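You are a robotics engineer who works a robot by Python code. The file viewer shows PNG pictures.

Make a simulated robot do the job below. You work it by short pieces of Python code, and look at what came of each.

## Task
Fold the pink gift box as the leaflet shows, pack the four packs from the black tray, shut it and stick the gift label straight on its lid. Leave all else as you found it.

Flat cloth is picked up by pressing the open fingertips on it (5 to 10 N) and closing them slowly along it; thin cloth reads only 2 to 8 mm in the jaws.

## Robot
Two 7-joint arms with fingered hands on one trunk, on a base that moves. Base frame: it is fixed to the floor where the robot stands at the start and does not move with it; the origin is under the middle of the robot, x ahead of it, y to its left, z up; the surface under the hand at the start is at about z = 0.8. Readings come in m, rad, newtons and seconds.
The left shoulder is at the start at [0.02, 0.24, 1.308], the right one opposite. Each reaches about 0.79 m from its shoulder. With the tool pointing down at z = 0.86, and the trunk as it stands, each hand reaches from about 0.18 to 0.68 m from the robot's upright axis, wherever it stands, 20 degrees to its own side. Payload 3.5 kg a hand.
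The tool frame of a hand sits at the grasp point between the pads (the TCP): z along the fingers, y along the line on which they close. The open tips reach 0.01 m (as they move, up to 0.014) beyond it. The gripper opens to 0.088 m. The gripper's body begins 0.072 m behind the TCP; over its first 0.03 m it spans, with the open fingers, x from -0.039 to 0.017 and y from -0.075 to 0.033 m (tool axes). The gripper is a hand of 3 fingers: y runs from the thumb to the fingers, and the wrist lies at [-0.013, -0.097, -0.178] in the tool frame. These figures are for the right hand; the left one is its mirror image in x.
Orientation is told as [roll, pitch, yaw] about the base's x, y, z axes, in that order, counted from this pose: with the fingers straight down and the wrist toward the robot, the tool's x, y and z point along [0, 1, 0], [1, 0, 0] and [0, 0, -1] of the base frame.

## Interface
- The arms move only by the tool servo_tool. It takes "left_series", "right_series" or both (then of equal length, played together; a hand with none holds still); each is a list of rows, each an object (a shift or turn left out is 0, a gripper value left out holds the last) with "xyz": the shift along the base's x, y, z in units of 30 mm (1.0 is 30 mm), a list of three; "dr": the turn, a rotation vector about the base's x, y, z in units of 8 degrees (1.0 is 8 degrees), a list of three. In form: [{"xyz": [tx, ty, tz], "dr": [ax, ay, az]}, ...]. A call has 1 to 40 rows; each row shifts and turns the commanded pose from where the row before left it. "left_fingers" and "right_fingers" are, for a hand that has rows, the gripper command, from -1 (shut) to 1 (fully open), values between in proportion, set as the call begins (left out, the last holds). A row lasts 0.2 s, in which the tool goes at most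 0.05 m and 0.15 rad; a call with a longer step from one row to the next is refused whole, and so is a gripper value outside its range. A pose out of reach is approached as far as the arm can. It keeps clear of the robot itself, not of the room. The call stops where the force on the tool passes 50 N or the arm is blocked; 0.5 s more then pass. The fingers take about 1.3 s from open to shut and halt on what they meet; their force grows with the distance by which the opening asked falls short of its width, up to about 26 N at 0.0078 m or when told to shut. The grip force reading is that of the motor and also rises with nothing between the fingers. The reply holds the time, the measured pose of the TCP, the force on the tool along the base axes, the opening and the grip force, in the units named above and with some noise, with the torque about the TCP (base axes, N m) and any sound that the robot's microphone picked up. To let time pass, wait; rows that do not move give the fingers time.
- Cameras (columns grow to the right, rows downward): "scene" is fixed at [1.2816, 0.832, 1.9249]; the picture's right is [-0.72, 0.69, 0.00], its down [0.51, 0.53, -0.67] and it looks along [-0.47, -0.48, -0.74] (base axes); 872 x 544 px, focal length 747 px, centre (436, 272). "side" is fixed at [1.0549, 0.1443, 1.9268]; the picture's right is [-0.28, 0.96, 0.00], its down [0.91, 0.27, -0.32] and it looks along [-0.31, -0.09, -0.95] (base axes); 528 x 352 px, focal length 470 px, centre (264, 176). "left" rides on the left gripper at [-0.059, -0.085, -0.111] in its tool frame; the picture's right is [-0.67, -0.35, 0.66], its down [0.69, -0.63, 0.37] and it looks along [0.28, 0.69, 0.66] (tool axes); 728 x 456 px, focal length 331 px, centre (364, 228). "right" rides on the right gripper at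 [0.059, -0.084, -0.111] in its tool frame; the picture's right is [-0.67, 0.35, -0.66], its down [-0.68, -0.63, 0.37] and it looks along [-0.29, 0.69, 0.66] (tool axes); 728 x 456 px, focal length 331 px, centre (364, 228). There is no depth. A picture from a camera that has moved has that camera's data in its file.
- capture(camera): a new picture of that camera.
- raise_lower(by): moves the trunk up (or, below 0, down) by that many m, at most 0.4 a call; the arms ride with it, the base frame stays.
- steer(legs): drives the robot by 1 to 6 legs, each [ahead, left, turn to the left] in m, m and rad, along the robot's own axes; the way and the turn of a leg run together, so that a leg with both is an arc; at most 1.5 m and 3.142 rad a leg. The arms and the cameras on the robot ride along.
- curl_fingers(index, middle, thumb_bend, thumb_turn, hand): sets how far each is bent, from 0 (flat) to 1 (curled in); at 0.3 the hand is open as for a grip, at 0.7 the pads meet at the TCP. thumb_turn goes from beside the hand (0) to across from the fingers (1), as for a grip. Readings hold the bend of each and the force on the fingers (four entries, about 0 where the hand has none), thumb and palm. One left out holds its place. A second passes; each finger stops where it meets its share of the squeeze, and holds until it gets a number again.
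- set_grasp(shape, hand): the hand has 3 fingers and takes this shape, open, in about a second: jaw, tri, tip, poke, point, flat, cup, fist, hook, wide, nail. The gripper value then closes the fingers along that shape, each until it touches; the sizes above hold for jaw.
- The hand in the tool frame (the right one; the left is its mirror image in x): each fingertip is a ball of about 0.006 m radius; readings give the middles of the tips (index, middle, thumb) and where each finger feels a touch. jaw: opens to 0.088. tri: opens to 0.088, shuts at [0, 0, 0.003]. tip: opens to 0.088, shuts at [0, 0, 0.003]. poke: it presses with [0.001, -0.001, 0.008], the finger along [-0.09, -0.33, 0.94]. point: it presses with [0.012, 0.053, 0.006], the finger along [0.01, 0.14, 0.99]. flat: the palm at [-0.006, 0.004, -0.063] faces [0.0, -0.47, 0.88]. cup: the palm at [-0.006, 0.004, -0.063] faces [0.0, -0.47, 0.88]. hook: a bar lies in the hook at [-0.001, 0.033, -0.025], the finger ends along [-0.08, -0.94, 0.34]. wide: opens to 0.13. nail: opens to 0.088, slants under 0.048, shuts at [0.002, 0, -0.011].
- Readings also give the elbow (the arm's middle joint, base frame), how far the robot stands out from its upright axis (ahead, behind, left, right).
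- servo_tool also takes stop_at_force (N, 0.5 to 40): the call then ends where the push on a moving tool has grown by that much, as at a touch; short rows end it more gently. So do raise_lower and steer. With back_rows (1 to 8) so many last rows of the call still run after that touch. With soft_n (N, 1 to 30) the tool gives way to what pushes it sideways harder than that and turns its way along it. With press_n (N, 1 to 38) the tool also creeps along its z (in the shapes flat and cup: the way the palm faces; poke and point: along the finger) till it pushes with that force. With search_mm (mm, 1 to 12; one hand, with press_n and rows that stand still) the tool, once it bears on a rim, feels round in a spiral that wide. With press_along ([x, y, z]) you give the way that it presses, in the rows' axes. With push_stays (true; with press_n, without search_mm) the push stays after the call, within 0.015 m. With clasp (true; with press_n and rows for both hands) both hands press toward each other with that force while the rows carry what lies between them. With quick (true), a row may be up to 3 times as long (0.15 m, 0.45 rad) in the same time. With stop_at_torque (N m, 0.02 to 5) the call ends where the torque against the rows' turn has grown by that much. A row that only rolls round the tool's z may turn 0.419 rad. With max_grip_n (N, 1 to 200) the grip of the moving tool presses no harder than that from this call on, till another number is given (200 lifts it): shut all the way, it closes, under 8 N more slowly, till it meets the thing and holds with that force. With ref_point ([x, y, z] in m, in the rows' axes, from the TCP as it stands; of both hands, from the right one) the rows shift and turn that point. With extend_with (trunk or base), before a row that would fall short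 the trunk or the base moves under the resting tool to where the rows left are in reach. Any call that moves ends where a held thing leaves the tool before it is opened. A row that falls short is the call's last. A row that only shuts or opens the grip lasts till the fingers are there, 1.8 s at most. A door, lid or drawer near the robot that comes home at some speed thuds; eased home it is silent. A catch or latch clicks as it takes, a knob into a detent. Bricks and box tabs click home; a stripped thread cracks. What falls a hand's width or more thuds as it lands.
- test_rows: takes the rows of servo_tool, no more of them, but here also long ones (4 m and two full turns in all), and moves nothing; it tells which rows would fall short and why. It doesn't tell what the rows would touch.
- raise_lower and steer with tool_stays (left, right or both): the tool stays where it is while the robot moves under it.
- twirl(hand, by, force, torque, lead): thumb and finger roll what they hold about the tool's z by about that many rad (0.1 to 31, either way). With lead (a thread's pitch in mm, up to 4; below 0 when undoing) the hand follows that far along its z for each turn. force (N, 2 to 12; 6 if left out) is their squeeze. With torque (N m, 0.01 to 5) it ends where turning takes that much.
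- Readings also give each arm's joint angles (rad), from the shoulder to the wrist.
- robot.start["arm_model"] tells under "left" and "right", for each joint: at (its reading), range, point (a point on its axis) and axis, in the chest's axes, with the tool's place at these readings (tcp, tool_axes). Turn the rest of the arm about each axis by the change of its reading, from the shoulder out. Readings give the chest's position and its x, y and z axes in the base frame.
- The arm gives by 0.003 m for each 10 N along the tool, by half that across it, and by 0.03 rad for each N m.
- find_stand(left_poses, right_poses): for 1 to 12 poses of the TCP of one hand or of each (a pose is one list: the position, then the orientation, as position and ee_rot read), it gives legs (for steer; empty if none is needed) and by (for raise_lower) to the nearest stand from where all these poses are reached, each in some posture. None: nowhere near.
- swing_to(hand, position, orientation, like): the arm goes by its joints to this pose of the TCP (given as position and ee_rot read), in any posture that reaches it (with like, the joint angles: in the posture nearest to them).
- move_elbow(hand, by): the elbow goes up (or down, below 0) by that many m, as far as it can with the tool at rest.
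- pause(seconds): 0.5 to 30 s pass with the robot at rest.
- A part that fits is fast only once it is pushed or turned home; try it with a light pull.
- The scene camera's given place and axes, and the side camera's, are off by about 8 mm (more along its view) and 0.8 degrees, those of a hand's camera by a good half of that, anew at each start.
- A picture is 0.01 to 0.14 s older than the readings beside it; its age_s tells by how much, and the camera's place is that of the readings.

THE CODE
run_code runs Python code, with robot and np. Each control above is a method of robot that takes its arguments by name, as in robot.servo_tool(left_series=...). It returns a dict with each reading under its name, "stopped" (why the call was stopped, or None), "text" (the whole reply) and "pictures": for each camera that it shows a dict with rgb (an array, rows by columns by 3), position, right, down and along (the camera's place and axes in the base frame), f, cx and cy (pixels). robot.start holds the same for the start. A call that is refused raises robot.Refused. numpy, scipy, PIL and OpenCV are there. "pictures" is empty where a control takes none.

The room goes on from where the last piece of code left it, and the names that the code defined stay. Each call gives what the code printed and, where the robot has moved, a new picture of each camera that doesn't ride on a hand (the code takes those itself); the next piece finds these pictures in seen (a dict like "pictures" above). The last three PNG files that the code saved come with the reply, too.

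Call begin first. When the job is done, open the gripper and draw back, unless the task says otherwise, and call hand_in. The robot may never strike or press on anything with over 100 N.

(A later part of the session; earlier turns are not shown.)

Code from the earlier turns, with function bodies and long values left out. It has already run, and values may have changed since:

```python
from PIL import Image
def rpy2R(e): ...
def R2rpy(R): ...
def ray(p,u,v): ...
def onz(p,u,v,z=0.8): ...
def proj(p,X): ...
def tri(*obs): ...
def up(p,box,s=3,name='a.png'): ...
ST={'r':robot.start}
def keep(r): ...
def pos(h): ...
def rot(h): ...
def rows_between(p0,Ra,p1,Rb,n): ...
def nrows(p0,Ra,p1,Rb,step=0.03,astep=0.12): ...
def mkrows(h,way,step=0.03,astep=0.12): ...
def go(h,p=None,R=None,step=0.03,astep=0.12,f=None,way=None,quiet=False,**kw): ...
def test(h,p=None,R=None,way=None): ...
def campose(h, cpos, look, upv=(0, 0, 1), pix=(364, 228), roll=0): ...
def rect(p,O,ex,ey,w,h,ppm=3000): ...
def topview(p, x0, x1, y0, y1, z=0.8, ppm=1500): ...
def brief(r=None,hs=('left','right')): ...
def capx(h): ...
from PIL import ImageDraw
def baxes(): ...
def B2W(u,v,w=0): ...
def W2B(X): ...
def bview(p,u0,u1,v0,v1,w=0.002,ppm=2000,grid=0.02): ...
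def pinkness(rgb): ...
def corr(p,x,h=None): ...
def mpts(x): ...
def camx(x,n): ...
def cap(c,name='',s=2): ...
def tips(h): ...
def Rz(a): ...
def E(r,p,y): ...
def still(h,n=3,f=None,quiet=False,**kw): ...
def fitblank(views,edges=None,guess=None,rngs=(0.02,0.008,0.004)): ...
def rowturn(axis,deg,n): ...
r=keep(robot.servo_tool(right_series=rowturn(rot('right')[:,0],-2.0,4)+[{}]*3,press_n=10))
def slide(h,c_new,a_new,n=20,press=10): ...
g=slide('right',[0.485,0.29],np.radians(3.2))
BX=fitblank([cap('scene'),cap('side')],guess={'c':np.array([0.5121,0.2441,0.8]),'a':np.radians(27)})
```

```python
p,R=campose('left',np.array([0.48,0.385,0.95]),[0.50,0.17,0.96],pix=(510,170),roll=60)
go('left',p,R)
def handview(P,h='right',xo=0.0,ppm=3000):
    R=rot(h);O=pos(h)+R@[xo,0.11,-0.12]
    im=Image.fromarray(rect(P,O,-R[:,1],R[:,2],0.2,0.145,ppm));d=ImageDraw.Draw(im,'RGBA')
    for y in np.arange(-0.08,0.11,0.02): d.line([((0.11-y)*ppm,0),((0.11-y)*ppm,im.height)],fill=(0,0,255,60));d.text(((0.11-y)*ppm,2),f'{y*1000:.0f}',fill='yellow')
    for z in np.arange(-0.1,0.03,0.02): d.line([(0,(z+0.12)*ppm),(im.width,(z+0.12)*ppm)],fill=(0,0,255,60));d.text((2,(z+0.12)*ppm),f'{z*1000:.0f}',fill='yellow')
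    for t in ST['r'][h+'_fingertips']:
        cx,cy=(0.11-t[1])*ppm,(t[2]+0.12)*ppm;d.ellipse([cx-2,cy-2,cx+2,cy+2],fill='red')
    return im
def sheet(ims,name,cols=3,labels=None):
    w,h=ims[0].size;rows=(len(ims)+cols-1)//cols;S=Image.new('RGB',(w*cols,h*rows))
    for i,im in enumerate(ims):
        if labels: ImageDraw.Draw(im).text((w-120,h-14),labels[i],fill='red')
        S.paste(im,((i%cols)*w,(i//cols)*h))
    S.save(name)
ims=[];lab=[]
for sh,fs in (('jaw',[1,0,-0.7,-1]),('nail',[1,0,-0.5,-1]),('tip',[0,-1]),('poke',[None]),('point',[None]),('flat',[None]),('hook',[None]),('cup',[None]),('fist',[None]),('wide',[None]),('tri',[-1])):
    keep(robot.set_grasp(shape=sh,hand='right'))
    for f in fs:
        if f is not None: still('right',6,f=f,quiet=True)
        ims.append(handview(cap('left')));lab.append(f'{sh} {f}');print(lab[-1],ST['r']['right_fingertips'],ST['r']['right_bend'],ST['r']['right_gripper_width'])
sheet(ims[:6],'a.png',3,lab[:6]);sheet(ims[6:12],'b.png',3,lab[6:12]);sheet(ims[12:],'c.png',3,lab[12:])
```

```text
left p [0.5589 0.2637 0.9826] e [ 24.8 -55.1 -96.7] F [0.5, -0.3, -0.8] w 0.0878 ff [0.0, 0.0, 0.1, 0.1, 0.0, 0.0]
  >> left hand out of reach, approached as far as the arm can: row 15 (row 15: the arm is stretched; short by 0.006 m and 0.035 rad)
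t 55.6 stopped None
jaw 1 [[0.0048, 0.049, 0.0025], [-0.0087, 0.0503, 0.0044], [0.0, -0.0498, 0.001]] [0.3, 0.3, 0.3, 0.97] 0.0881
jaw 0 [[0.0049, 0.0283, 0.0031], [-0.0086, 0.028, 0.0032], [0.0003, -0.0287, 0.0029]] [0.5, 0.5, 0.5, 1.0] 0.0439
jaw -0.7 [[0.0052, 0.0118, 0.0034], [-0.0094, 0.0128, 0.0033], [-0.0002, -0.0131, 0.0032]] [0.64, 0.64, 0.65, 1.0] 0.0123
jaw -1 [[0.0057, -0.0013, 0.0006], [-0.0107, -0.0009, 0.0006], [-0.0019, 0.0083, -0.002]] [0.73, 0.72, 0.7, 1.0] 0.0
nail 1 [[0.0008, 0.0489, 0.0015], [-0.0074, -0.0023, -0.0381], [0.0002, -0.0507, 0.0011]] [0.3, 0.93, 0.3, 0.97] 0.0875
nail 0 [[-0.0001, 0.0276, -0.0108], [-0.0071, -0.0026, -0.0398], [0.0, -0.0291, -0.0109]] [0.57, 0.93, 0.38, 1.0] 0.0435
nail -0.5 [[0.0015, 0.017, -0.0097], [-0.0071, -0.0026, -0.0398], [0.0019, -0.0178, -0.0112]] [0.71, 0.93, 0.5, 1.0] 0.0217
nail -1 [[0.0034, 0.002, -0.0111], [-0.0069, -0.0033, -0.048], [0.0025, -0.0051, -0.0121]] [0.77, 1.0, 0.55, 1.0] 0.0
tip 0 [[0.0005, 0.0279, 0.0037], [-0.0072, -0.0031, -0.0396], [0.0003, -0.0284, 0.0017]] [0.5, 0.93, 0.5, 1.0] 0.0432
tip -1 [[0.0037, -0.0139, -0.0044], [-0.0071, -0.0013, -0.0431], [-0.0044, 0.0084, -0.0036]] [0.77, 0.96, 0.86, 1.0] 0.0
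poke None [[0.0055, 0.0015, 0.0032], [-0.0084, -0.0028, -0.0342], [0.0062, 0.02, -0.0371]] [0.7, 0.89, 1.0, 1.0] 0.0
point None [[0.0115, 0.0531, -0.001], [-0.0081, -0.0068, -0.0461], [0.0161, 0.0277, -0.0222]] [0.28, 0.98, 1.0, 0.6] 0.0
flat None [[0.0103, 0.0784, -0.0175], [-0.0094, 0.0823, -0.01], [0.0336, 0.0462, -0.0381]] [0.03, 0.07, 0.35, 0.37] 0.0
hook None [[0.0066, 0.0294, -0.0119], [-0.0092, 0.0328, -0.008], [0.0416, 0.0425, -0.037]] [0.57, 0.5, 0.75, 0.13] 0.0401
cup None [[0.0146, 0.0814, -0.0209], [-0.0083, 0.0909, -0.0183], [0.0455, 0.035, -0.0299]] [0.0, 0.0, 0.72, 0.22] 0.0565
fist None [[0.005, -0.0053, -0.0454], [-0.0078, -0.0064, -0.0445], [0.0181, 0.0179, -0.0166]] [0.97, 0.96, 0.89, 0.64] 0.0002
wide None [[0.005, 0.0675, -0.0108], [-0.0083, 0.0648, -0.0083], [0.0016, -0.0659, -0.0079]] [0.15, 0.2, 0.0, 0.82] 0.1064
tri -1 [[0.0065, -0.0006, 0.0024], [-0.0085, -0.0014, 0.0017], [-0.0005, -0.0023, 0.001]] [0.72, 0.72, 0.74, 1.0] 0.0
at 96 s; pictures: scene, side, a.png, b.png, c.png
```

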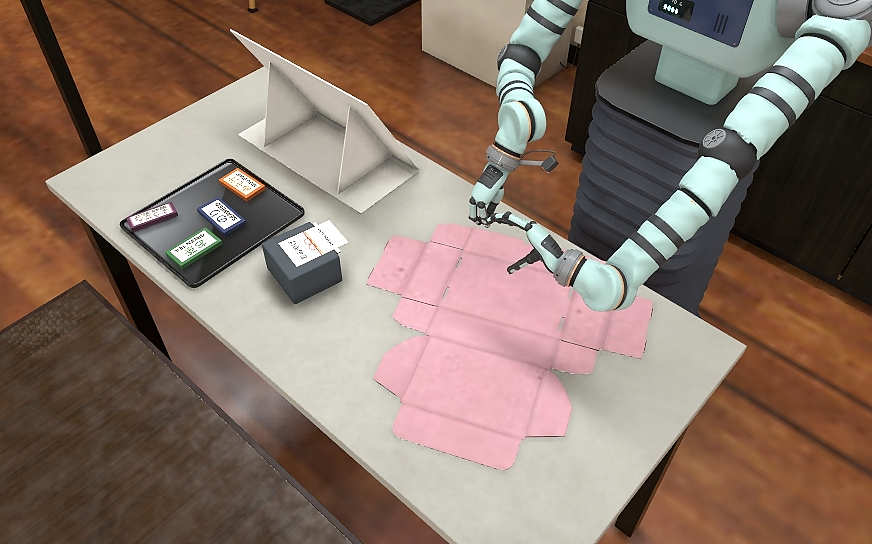

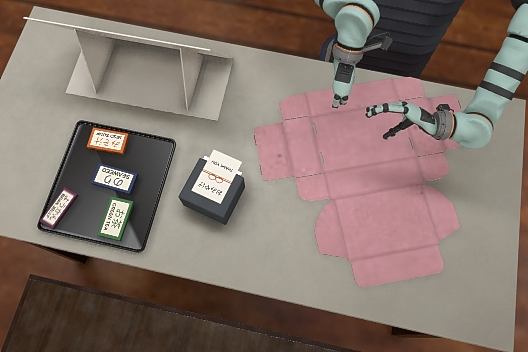

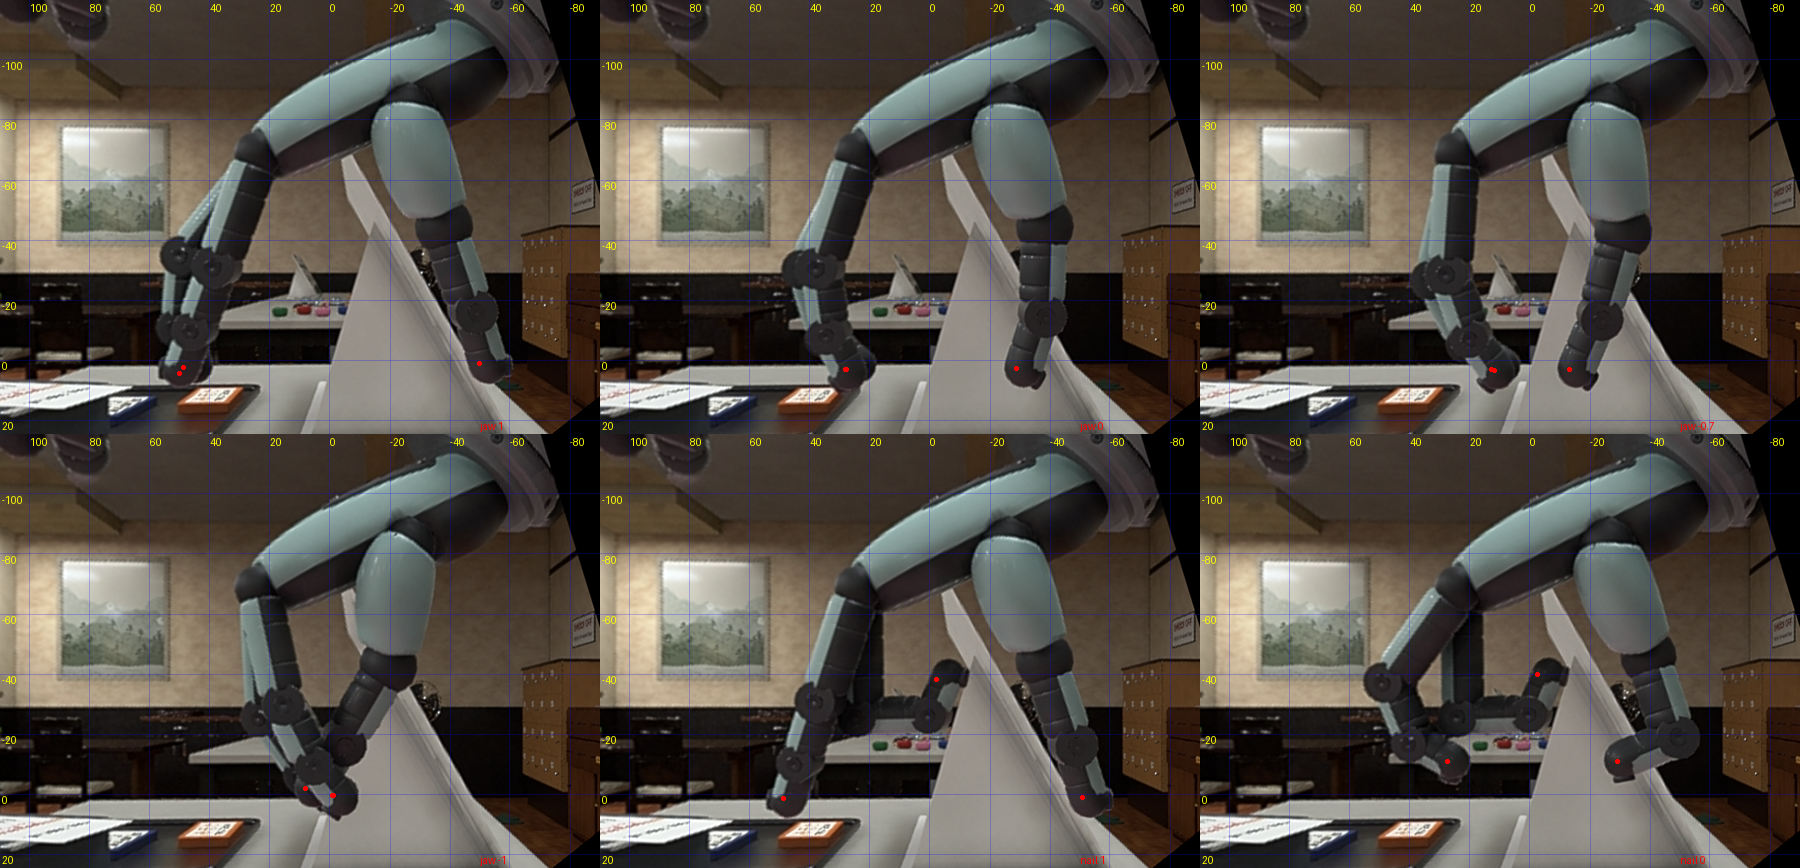

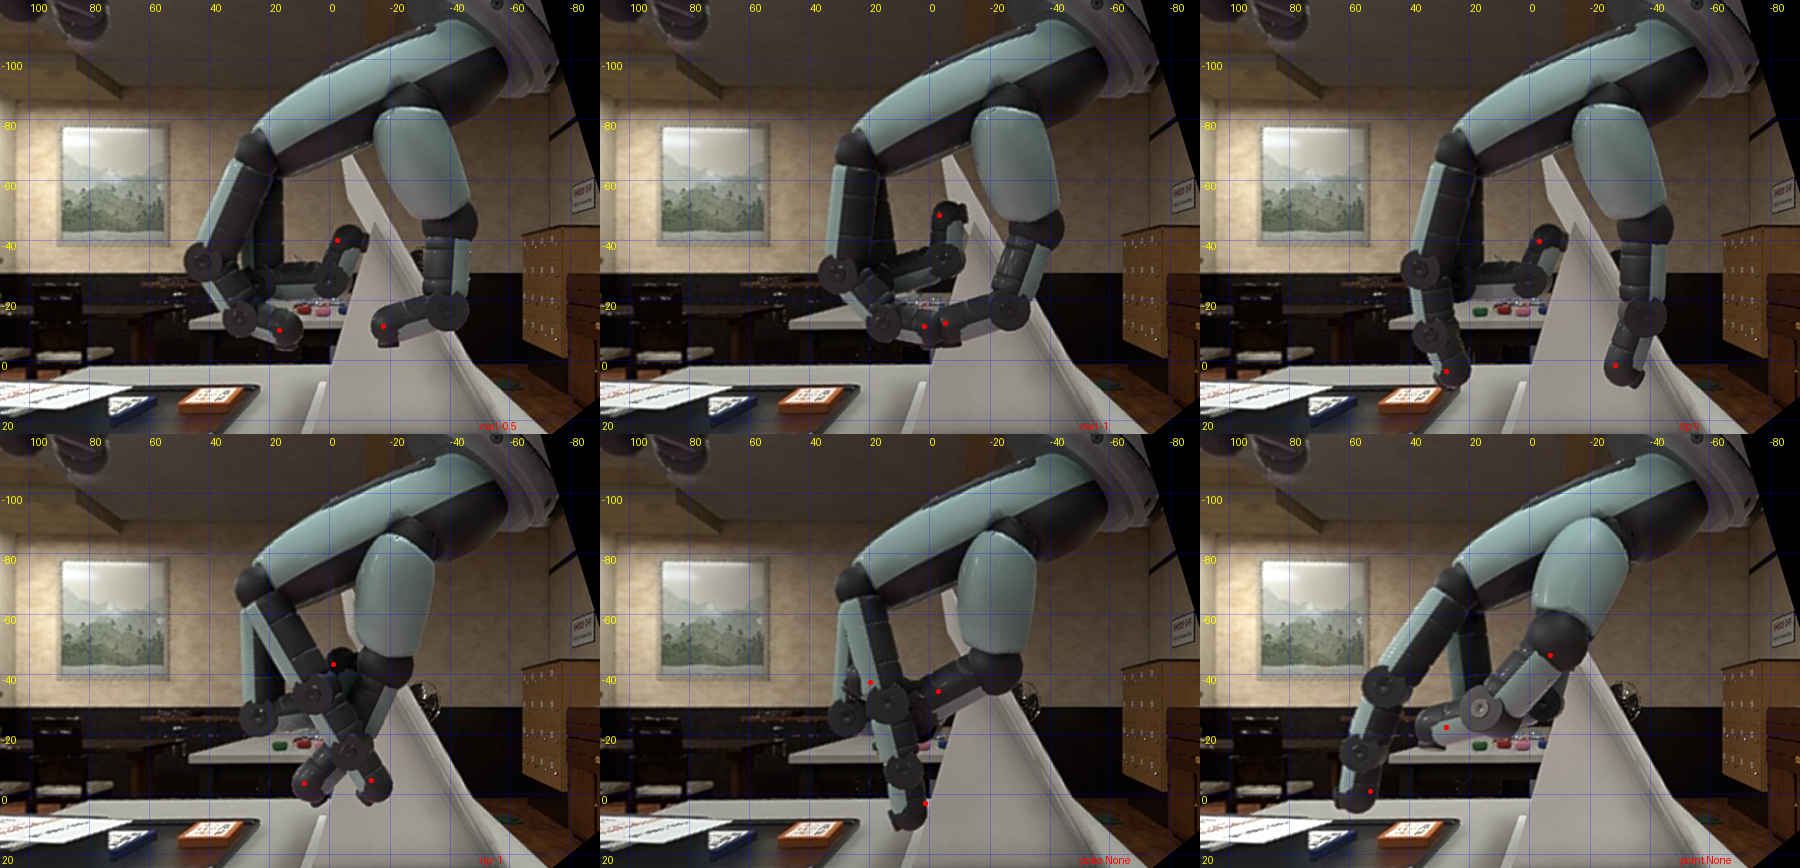

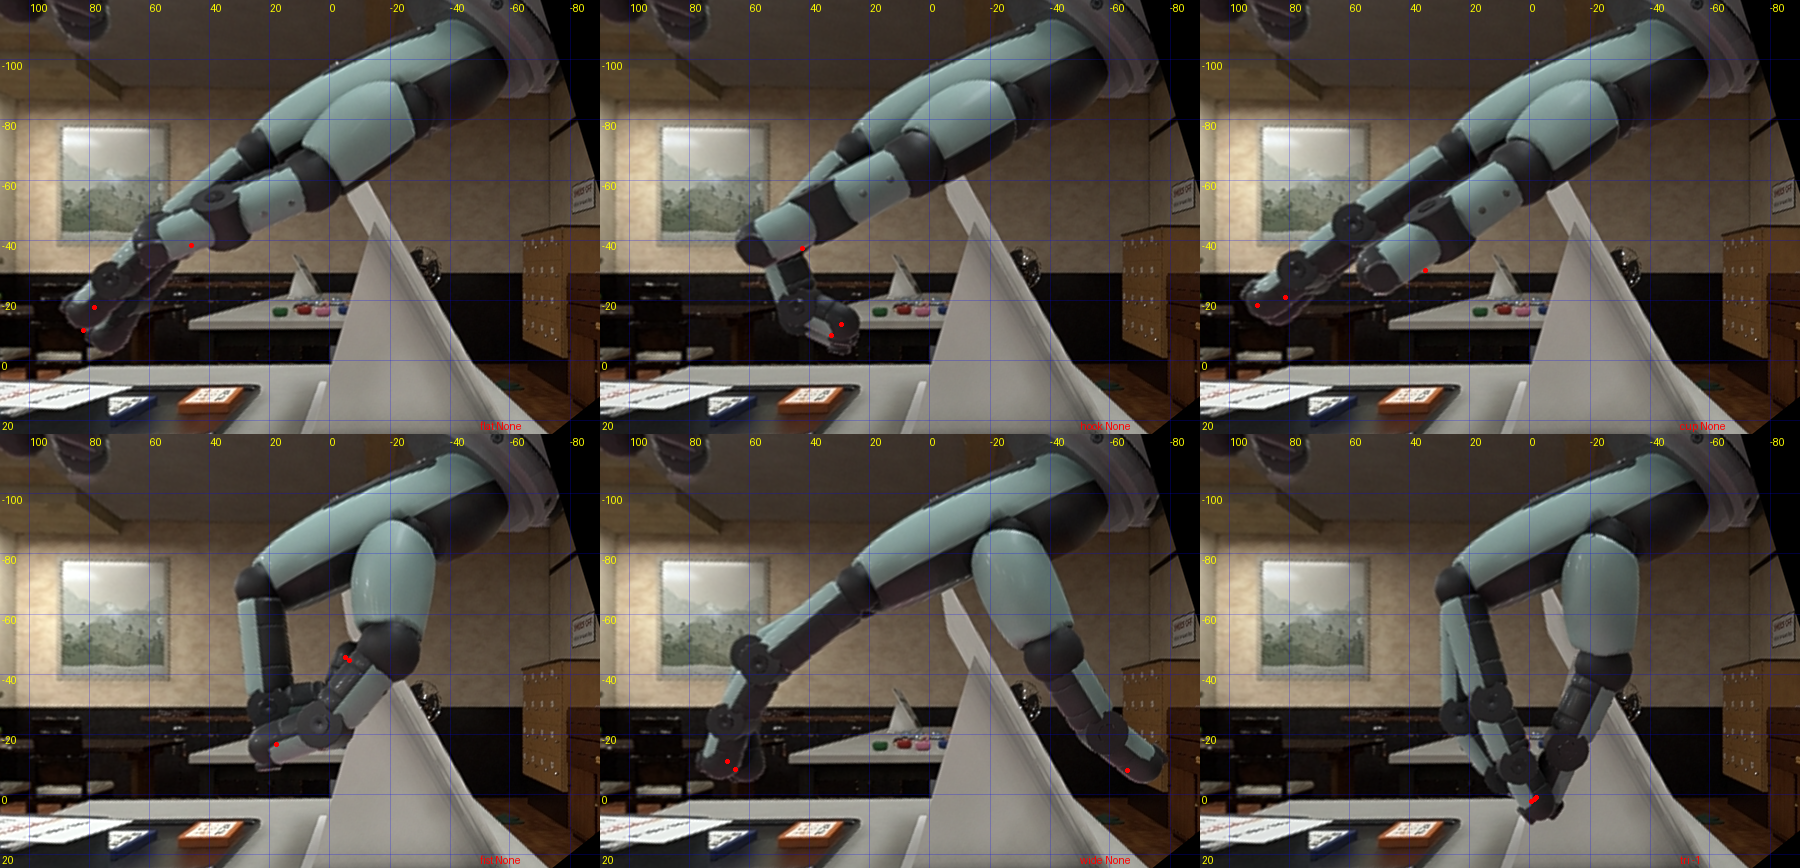

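```python
def Eb(r,p,y): return rpy2R(np.radians([r,p,y])+[0,0,BX['a']])
go('left',way=[([0.50,0.40,1.0],E(10,-30,-60)),([0.48,0.38,0.95],E(0,0,-20))],f=-0.72)
keep(robot.set_grasp(shape='nail',hand='right'));still('right',6,f=-0.3,quiet=True)
r=keep(robot.curl_fingers(index=0.0,hand='right'));print(r['right_fingertips'],r['right_bend'])
pp=B2W(-0.07,-0.03)
go('left',pp+[0,0,0.03],E(0,0,-20))
go('left',pp+[0,0,0.005],step=0.003,stop_at_force=3)
still('left',4,press_n=10,push_stays=True)
def tcp_for(h,X,R,i=2):
    return np.array(X)-R@np.array(ST['r'][h+'_fingertips'][i])
R=Eb(0,0,0)
go('right',tcp_for('right',B2W(0.05,-0.168,0.03),R),R)
print(W2B(tips('right')))
P=cap('left','l.png');P=cap('right','r.png')
```

```text
left p [0.4804 0.3843 0.9464] e [  0.   -0.1 -19.9] F [0.5, 0.2, -0.3] w 0.0111 ff [0.0, 0.1, 0.1, 0.0, 0.0, 0.0]
t 99.1 stopped None
[[0.0068, 0.049, -0.0046], [-0.0089, -0.0034, -0.039], [0.0005, -0.0222, -0.0115]] [0.34, 0.93, 0.4, 1.0]
left p [0.452  0.2945 0.8315] e [  0.2   0.2 -20.1] F [0.1, -0.5, 0.4] w 0.0111 ff [0.0, 0.1, 0.1, 0.0, 0.1, 0.0]
t 105.5 stopped None
left p [0.4534 0.2977 0.8134] e [  0.1   0.2 -20.1] F [0.7, 0.3, 0.6] w 0.0112 ff [0.0, 0.0, 0.1, 0.1, 0.1, 0.0]
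  >> stopped in row 8 (left hand): the force on the tool changed by as much as was asked; the commanded pose now lies on the row's line, as far along as the tool got
t 107.6 stopped stopped in row 8 (left hand): the force on the tool changed by as much as was asked; the commanded pose now lies on the row's line, as far along as the tool got
left p [0.4533 0.2974 0.813 ] e [  0.    0.1 -20. ] F [-1.2, -0.1, 10.3] w 0.0126 ff [2.5, 0.7, 0.0, 0.1, 7.4, 0.0]
  >> left_mean force: [-0.35, 0.43, 8.35]
  >> left_still pressing with: 10
  >> left_touch: [[-0.008, 0.0121, 0.0104], [0.0052, 0.0091, 0.0094], [-0.0021, -0.0155, 0.0104]]
  >> right_mean force: [0.19, -0.04, -0.24]
t 108.6 stopped None
right p [0.404  0.1377 0.82  ] e [-0.1  0.1 26.5] F [-0.4, 0.0, -0.3] w 0.089 ff [0.1, 0.0, 0.0, 0.0, 0.1, 0.0]
  >> left_still pressing with: 10
  >> left_touch: [[-0.0097, 0.0125, 0.0101], [0.0057, 0.0113, 0.0104], [-0.0023, -0.0151, 0.0105]]
t 111.0 stopped None
[[ 0.0421 -0.0636  0.0403]
 [ 0.0599 -0.1471  0.059 ]
 [ 0.0499 -0.1659  0.0309]]
at 111 s; pictures: scene, side, l.png, r.png
```

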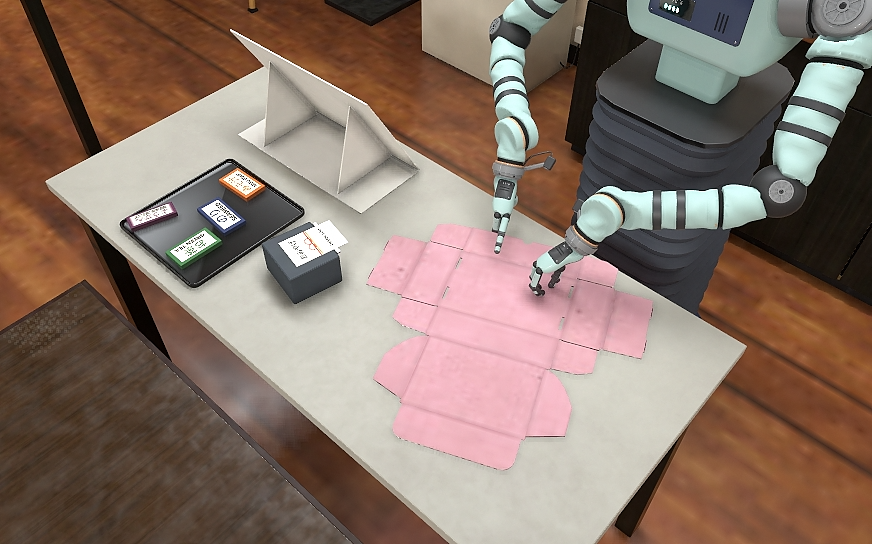

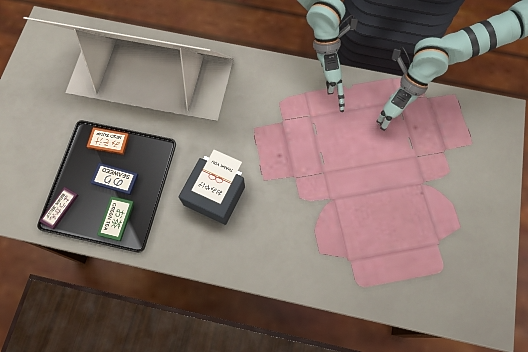

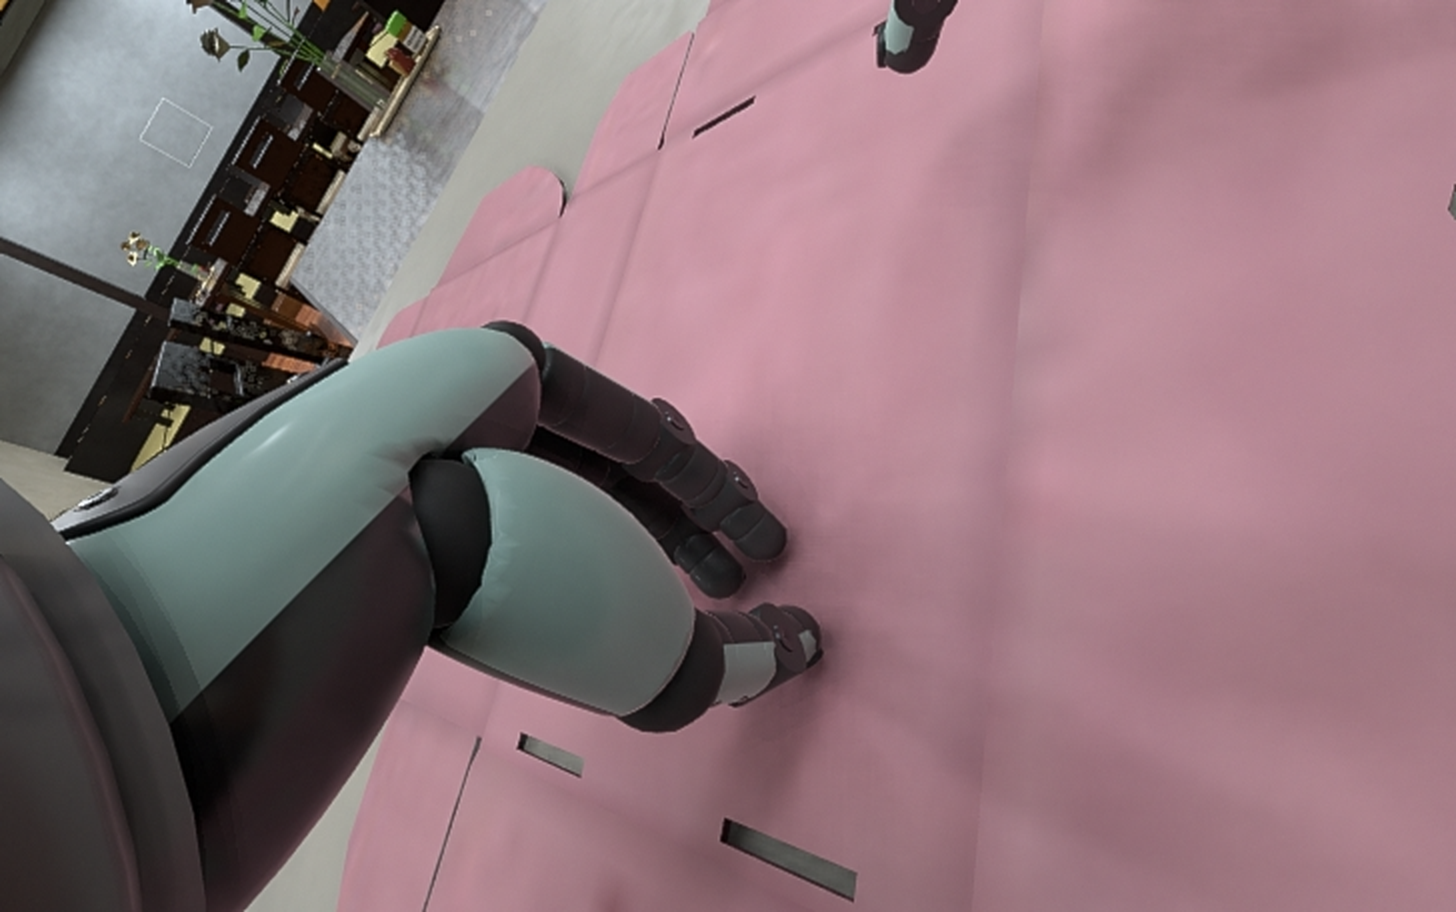

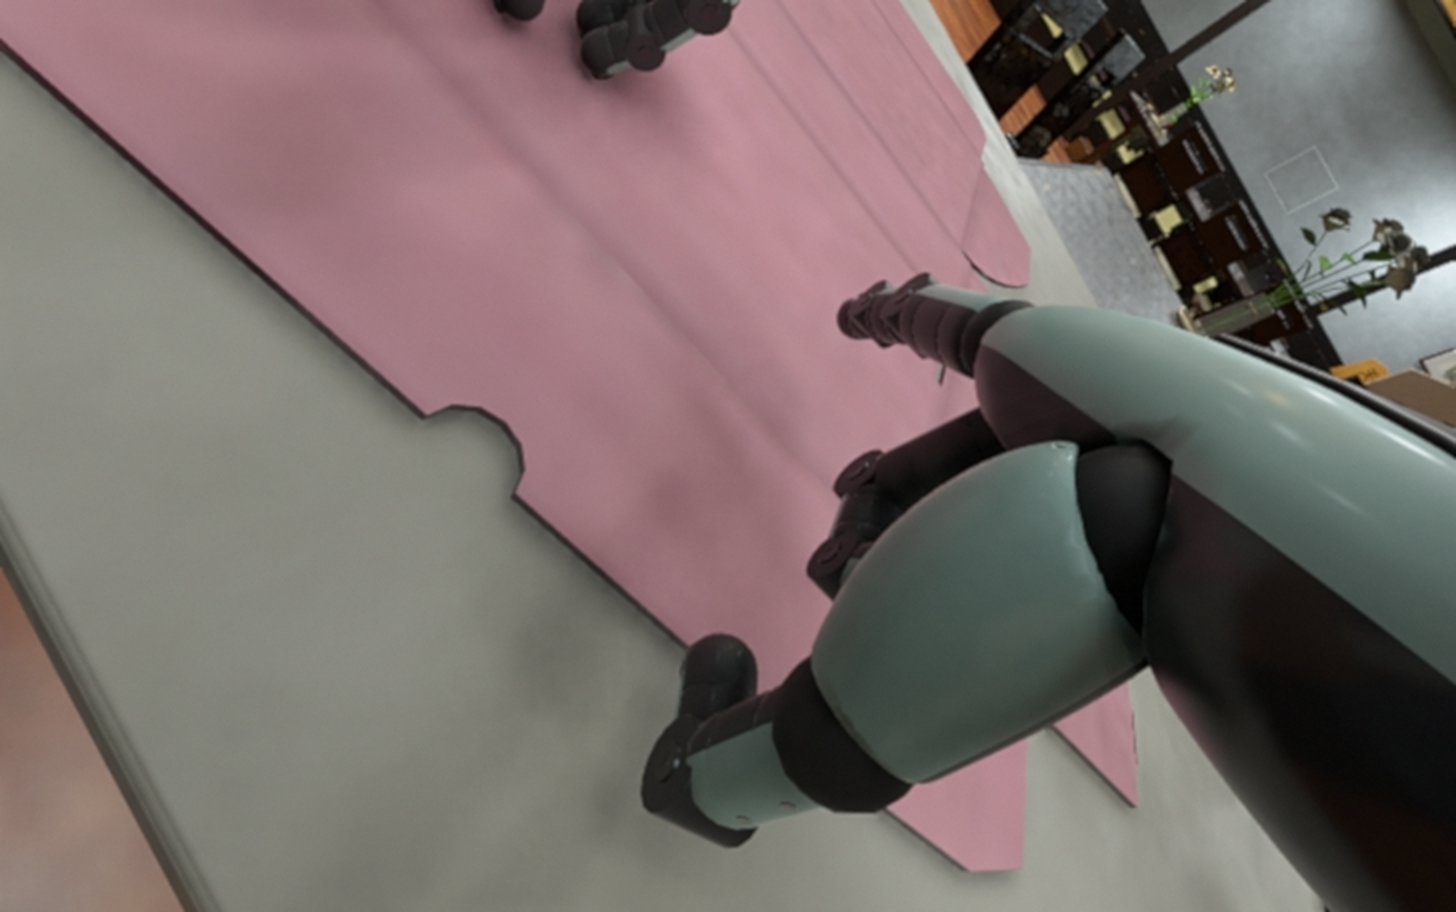

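```python
U,V,W=baxes()
go('right',pos('right')-[0,0,0.015])
go('right',pos('right')-[0,0,0.014],step=0.002,stop_at_force=1.5)
print(W2B(tips('right')))
still('right',4,press_n=2);print(W2B(tips('right')))
def rel(h,d,n,quiet=False,dr=(0,0,0),tail=0,**kw):
    rows=[{'xyz':list(np.array(d)/n/0.03),'dr':list(np.array(dr)/n/8)} for _ in range(n)]+[{} for _ in range(tail)]
    r=keep(robot.servo_tool(**{h+'_series':rows},**kw))
    if not quiet: brief(r,(h,));print('   tips',np.round(W2B(tips(h))*1000,1).tolist())
    return r
for i in range(3):
    r=rel('right',V*0.005,4,press_n=2,tail=2)
P=cap('right','r.png')
```

```text
right p [0.4022 0.1376 0.8042] e [-0.1  0.1 26.5] F [0.9, -0.3, 0.6] w 0.089 ff [0.0, 0.1, 0.1, 0.0, 0.1, 0.0]
  >> left_still pressing with: 10
  >> left_touch: [[-0.0088, 0.0139, 0.0101], [0.0067, 0.0099, 0.0104], [-0.0029, -0.0144, 0.0097]]
t 111.7 stopped None
right p [0.4024 0.1374 0.7955] e [-0.1  0.2 26.5] F [-0.3, 0.3, 1.4] w 0.089 ff [0.0, 0.0, 0.1, 0.1, 1.3, 0.1]
  >> left_still pressing with: 10
  >> left_touch: [[-0.0076, 0.0134, 0.0095], -, [-0.0016, -0.0163, 0.0105]]
  >> right_touch: [-, -, [0.0033, -0.021, -0.005]]
  >> stopped in row 6 (right hand): the force on the tool changed by as much as was asked; the commanded pose now lies on the row's line, as far along as the tool got
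t 113.5 stopped stopped in row 6 (right hand): the force on the tool changed by as much as was asked; the commanded pose now lies on the row's line, as far along as the tool got
[[ 0.0416 -0.0651  0.0157]
 [ 0.0594 -0.1486  0.0345]
 [ 0.0494 -0.1675  0.0065]]
right p [0.4022 0.1377 0.7954] e [-0.1  0.2 26.5] F [0.1, -0.7, 2.2] w 0.089 ff [0.0, 0.0, 0.1, 0.0, 3.5, 0.1]
  >> left_mean force: [1.32, -0.06, 10.07]
  >> left_still pressing with: 10
  >> left_touch: [[-0.0089, 0.0125, 0.0103], -, [-0.0041, -0.017, 0.01]]
  >> right_mean force: [-0.27, 0.05, 1.53]
  >> right_touch: [-, -, [0.0026, -0.0216, -0.0048]]
t 114.8 stopped None
[[ 0.0412 -0.0652  0.0156]
 [ 0.0591 -0.1487  0.0344]
 [ 0.0489 -0.1667  0.0079]]
right p [0.4059 0.14   0.7951] e [-0.1  0.1 26.5] F [-0.4, 0.2, 0.4] w 0.0891 ff [0.1, 0.0, 0.1, 0.0, 1.2, 0.0]
  >> left_mean force: [-0.31, -0.73, 10.58]
  >> left_still pressing with: 10
  >> left_touch: [-, -, [-0.0013, -0.0149, 0.0092]]
  >> right_mean force: [-0.51, -0.2, 1.68]
  >> right_touch: [-, -, [0.0037, -0.021, -0.005]]
t 116.5 stopped None
   tips [[40.8, -60.9, 15.4], [58.7, -144.4, 34.1], [48.8, -163.4, 6.8]]
right p [0.4109 0.1417 0.7947] e [-0.1  0.2 26.5] F [-0.8, 0.1, 2.6] w 0.0886 ff [0.0, 0.0, 0.0, 0.1, 3.6, 0.0]
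  >> left_mean force: [-0.06, -2.22, 9.58]
  >> left_still pressing with: 10
  >> left_touch: [[-0.0077, 0.012, 0.0094], -, [-0.003, -0.0153, 0.0096]]
  >> right_mean force: [-0.7, 0.23, 2.38]
  >> right_touch: [-, -, [0.003, -0.0212, -0.0051]]
t 118.2 stopped None
   tips [[41.6, -55.6, 14.9], [59.4, -139.1, 33.7], [49.1, -157.3, 6.4]]
right p [0.4133 0.1445 0.7946] e [-0.1  0.1 26.5] F [-2.0, -1.1, 1.9] w 0.0896 ff [0.1, 0.0, 0.0, 0.0, 3.4, 0.2]
  >> left_mean force: [0.87, -0.35, 10.57]
  >> left_still pressing with: 10
  >> left_touch: [[-0.0094, 0.0124, 0.0099], [0.0061, 0.011, 0.0102], [-0.0024, -0.0153, 0.0104]]
  >> right_mean force: [-1.93, -1.14, 2.05]
  >> right_touch: [-, -, [0.0022, -0.0197, -0.0061]]
t 119.9 stopped None
   tips [[40.1, -52.3, 14.9], [58.0, -135.8, 33.6], [48.0, -155.2, 5.6]]
at 120 s; pictures: scene, side, r.png
```

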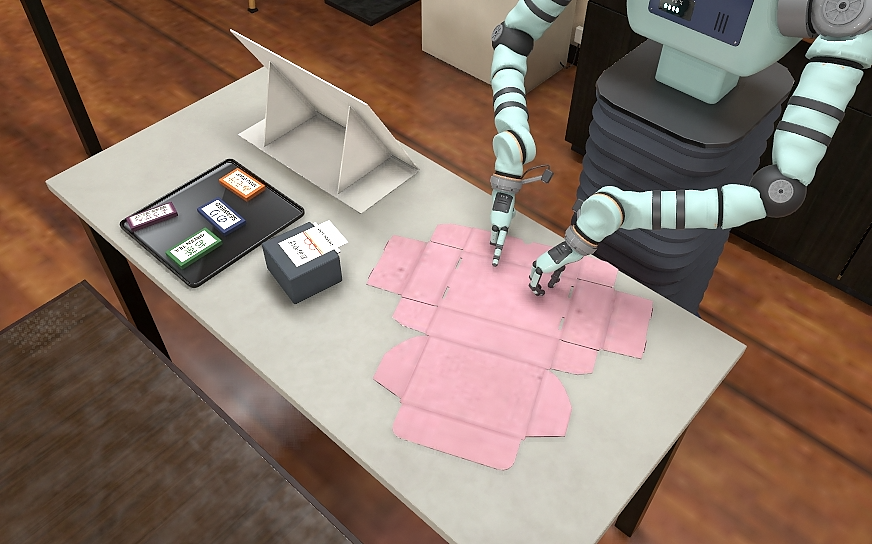

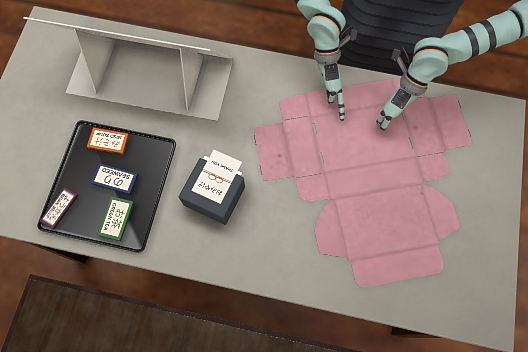

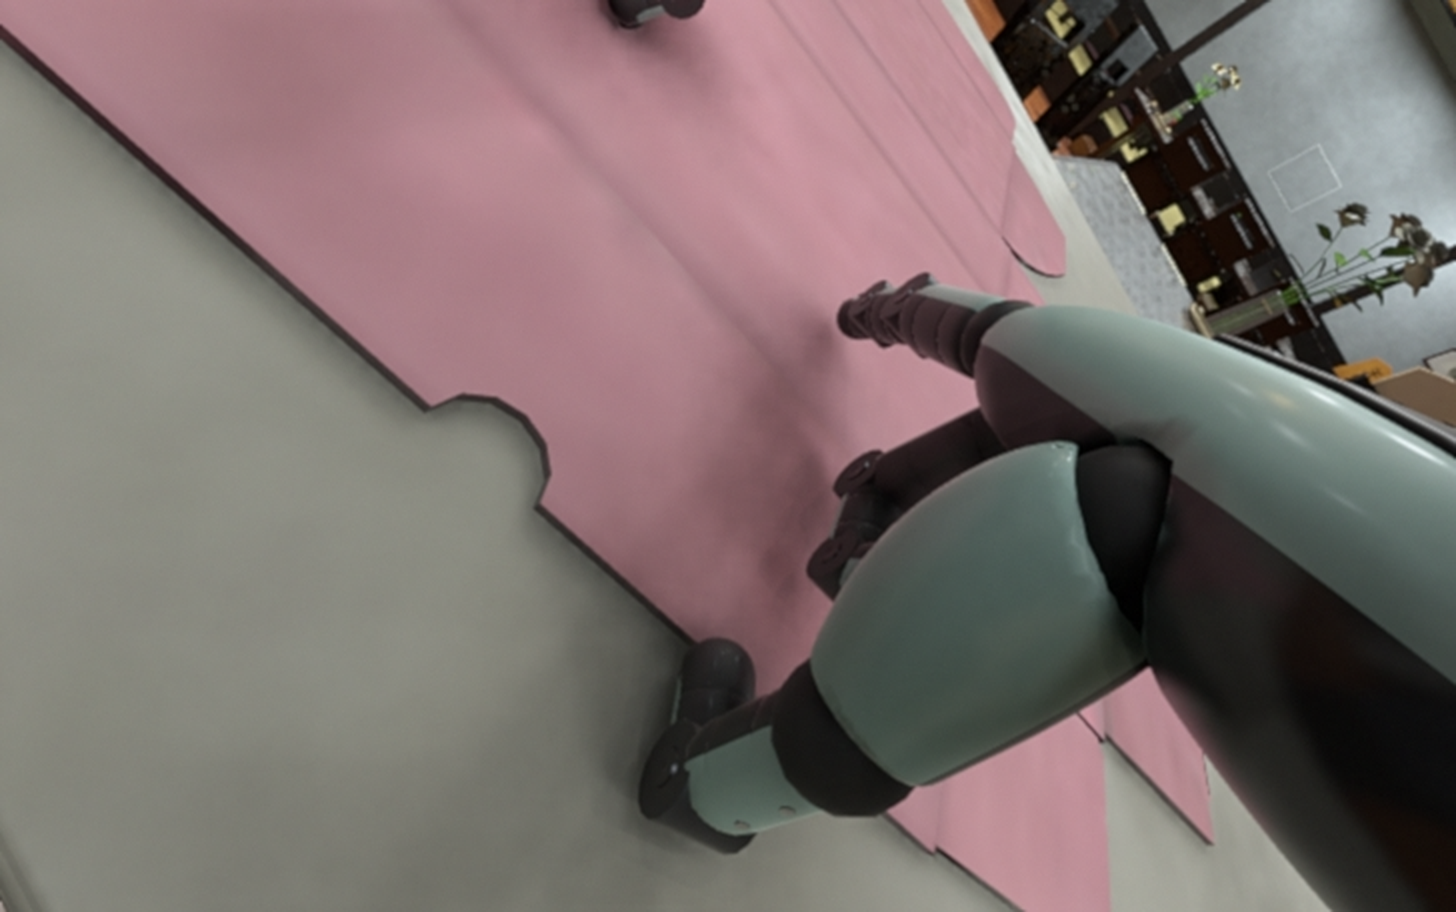

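```python
r=rel('right',V*0.001+W*0.003,4,tail=2)
r=rel('right',V*0.002+W*0.007,5,tail=2)
P=cap('right','r.png');P=cap('left','l.png')
```

```text
right p [0.4157 0.1448 0.7963] e [-0.1  0.1 26.5] F [-1.8, -0.2, 0.7] w 0.0895 ff [0.0, 0.0, 0.0, 0.0, 1.1, 0.0]
  >> left_mean force: [-0.44, 0.81, 12.62]
  >> left_still pressing with: 10
  >> left_touch: [[-0.009, 0.0136, 0.0101], [0.0076, 0.0109, 0.0091], [-0.003, -0.0165, 0.0103]]
  >> right_mean force: [-1.45, -0.43, 0.34]
  >> right_touch: [-, -, [-0.0037, -0.0188, -0.0058]]
t 121.6 stopped None
   tips [[40.9, -50.0, 16.6], [58.8, -133.5, 35.3], [48.8, -152.9, 7.3]]
right p [0.4175 0.1476 0.8039] e [-0.1  0.1 26.5] F [0.9, -0.6, 0.0] w 0.0885 ff [0.0, 0.0, 0.1, 0.1, 0.0, 0.1]
  >> left_mean force: [0.82, 0.25, 9.56]
  >> left_still pressing with: 10
  >> left_touch: [[-0.0079, 0.0141, 0.0095], -, [-0.0021, -0.0163, 0.0107]]
  >> right_mean force: [-0.35, -0.04, 0.0]
t 123.5 stopped None
   tips [[39.2, -47.1, 24.2], [57.1, -130.6, 42.9], [47.4, -149.6, 14.1]]
at 123 s; pictures: scene, side, r.png, l.png
```

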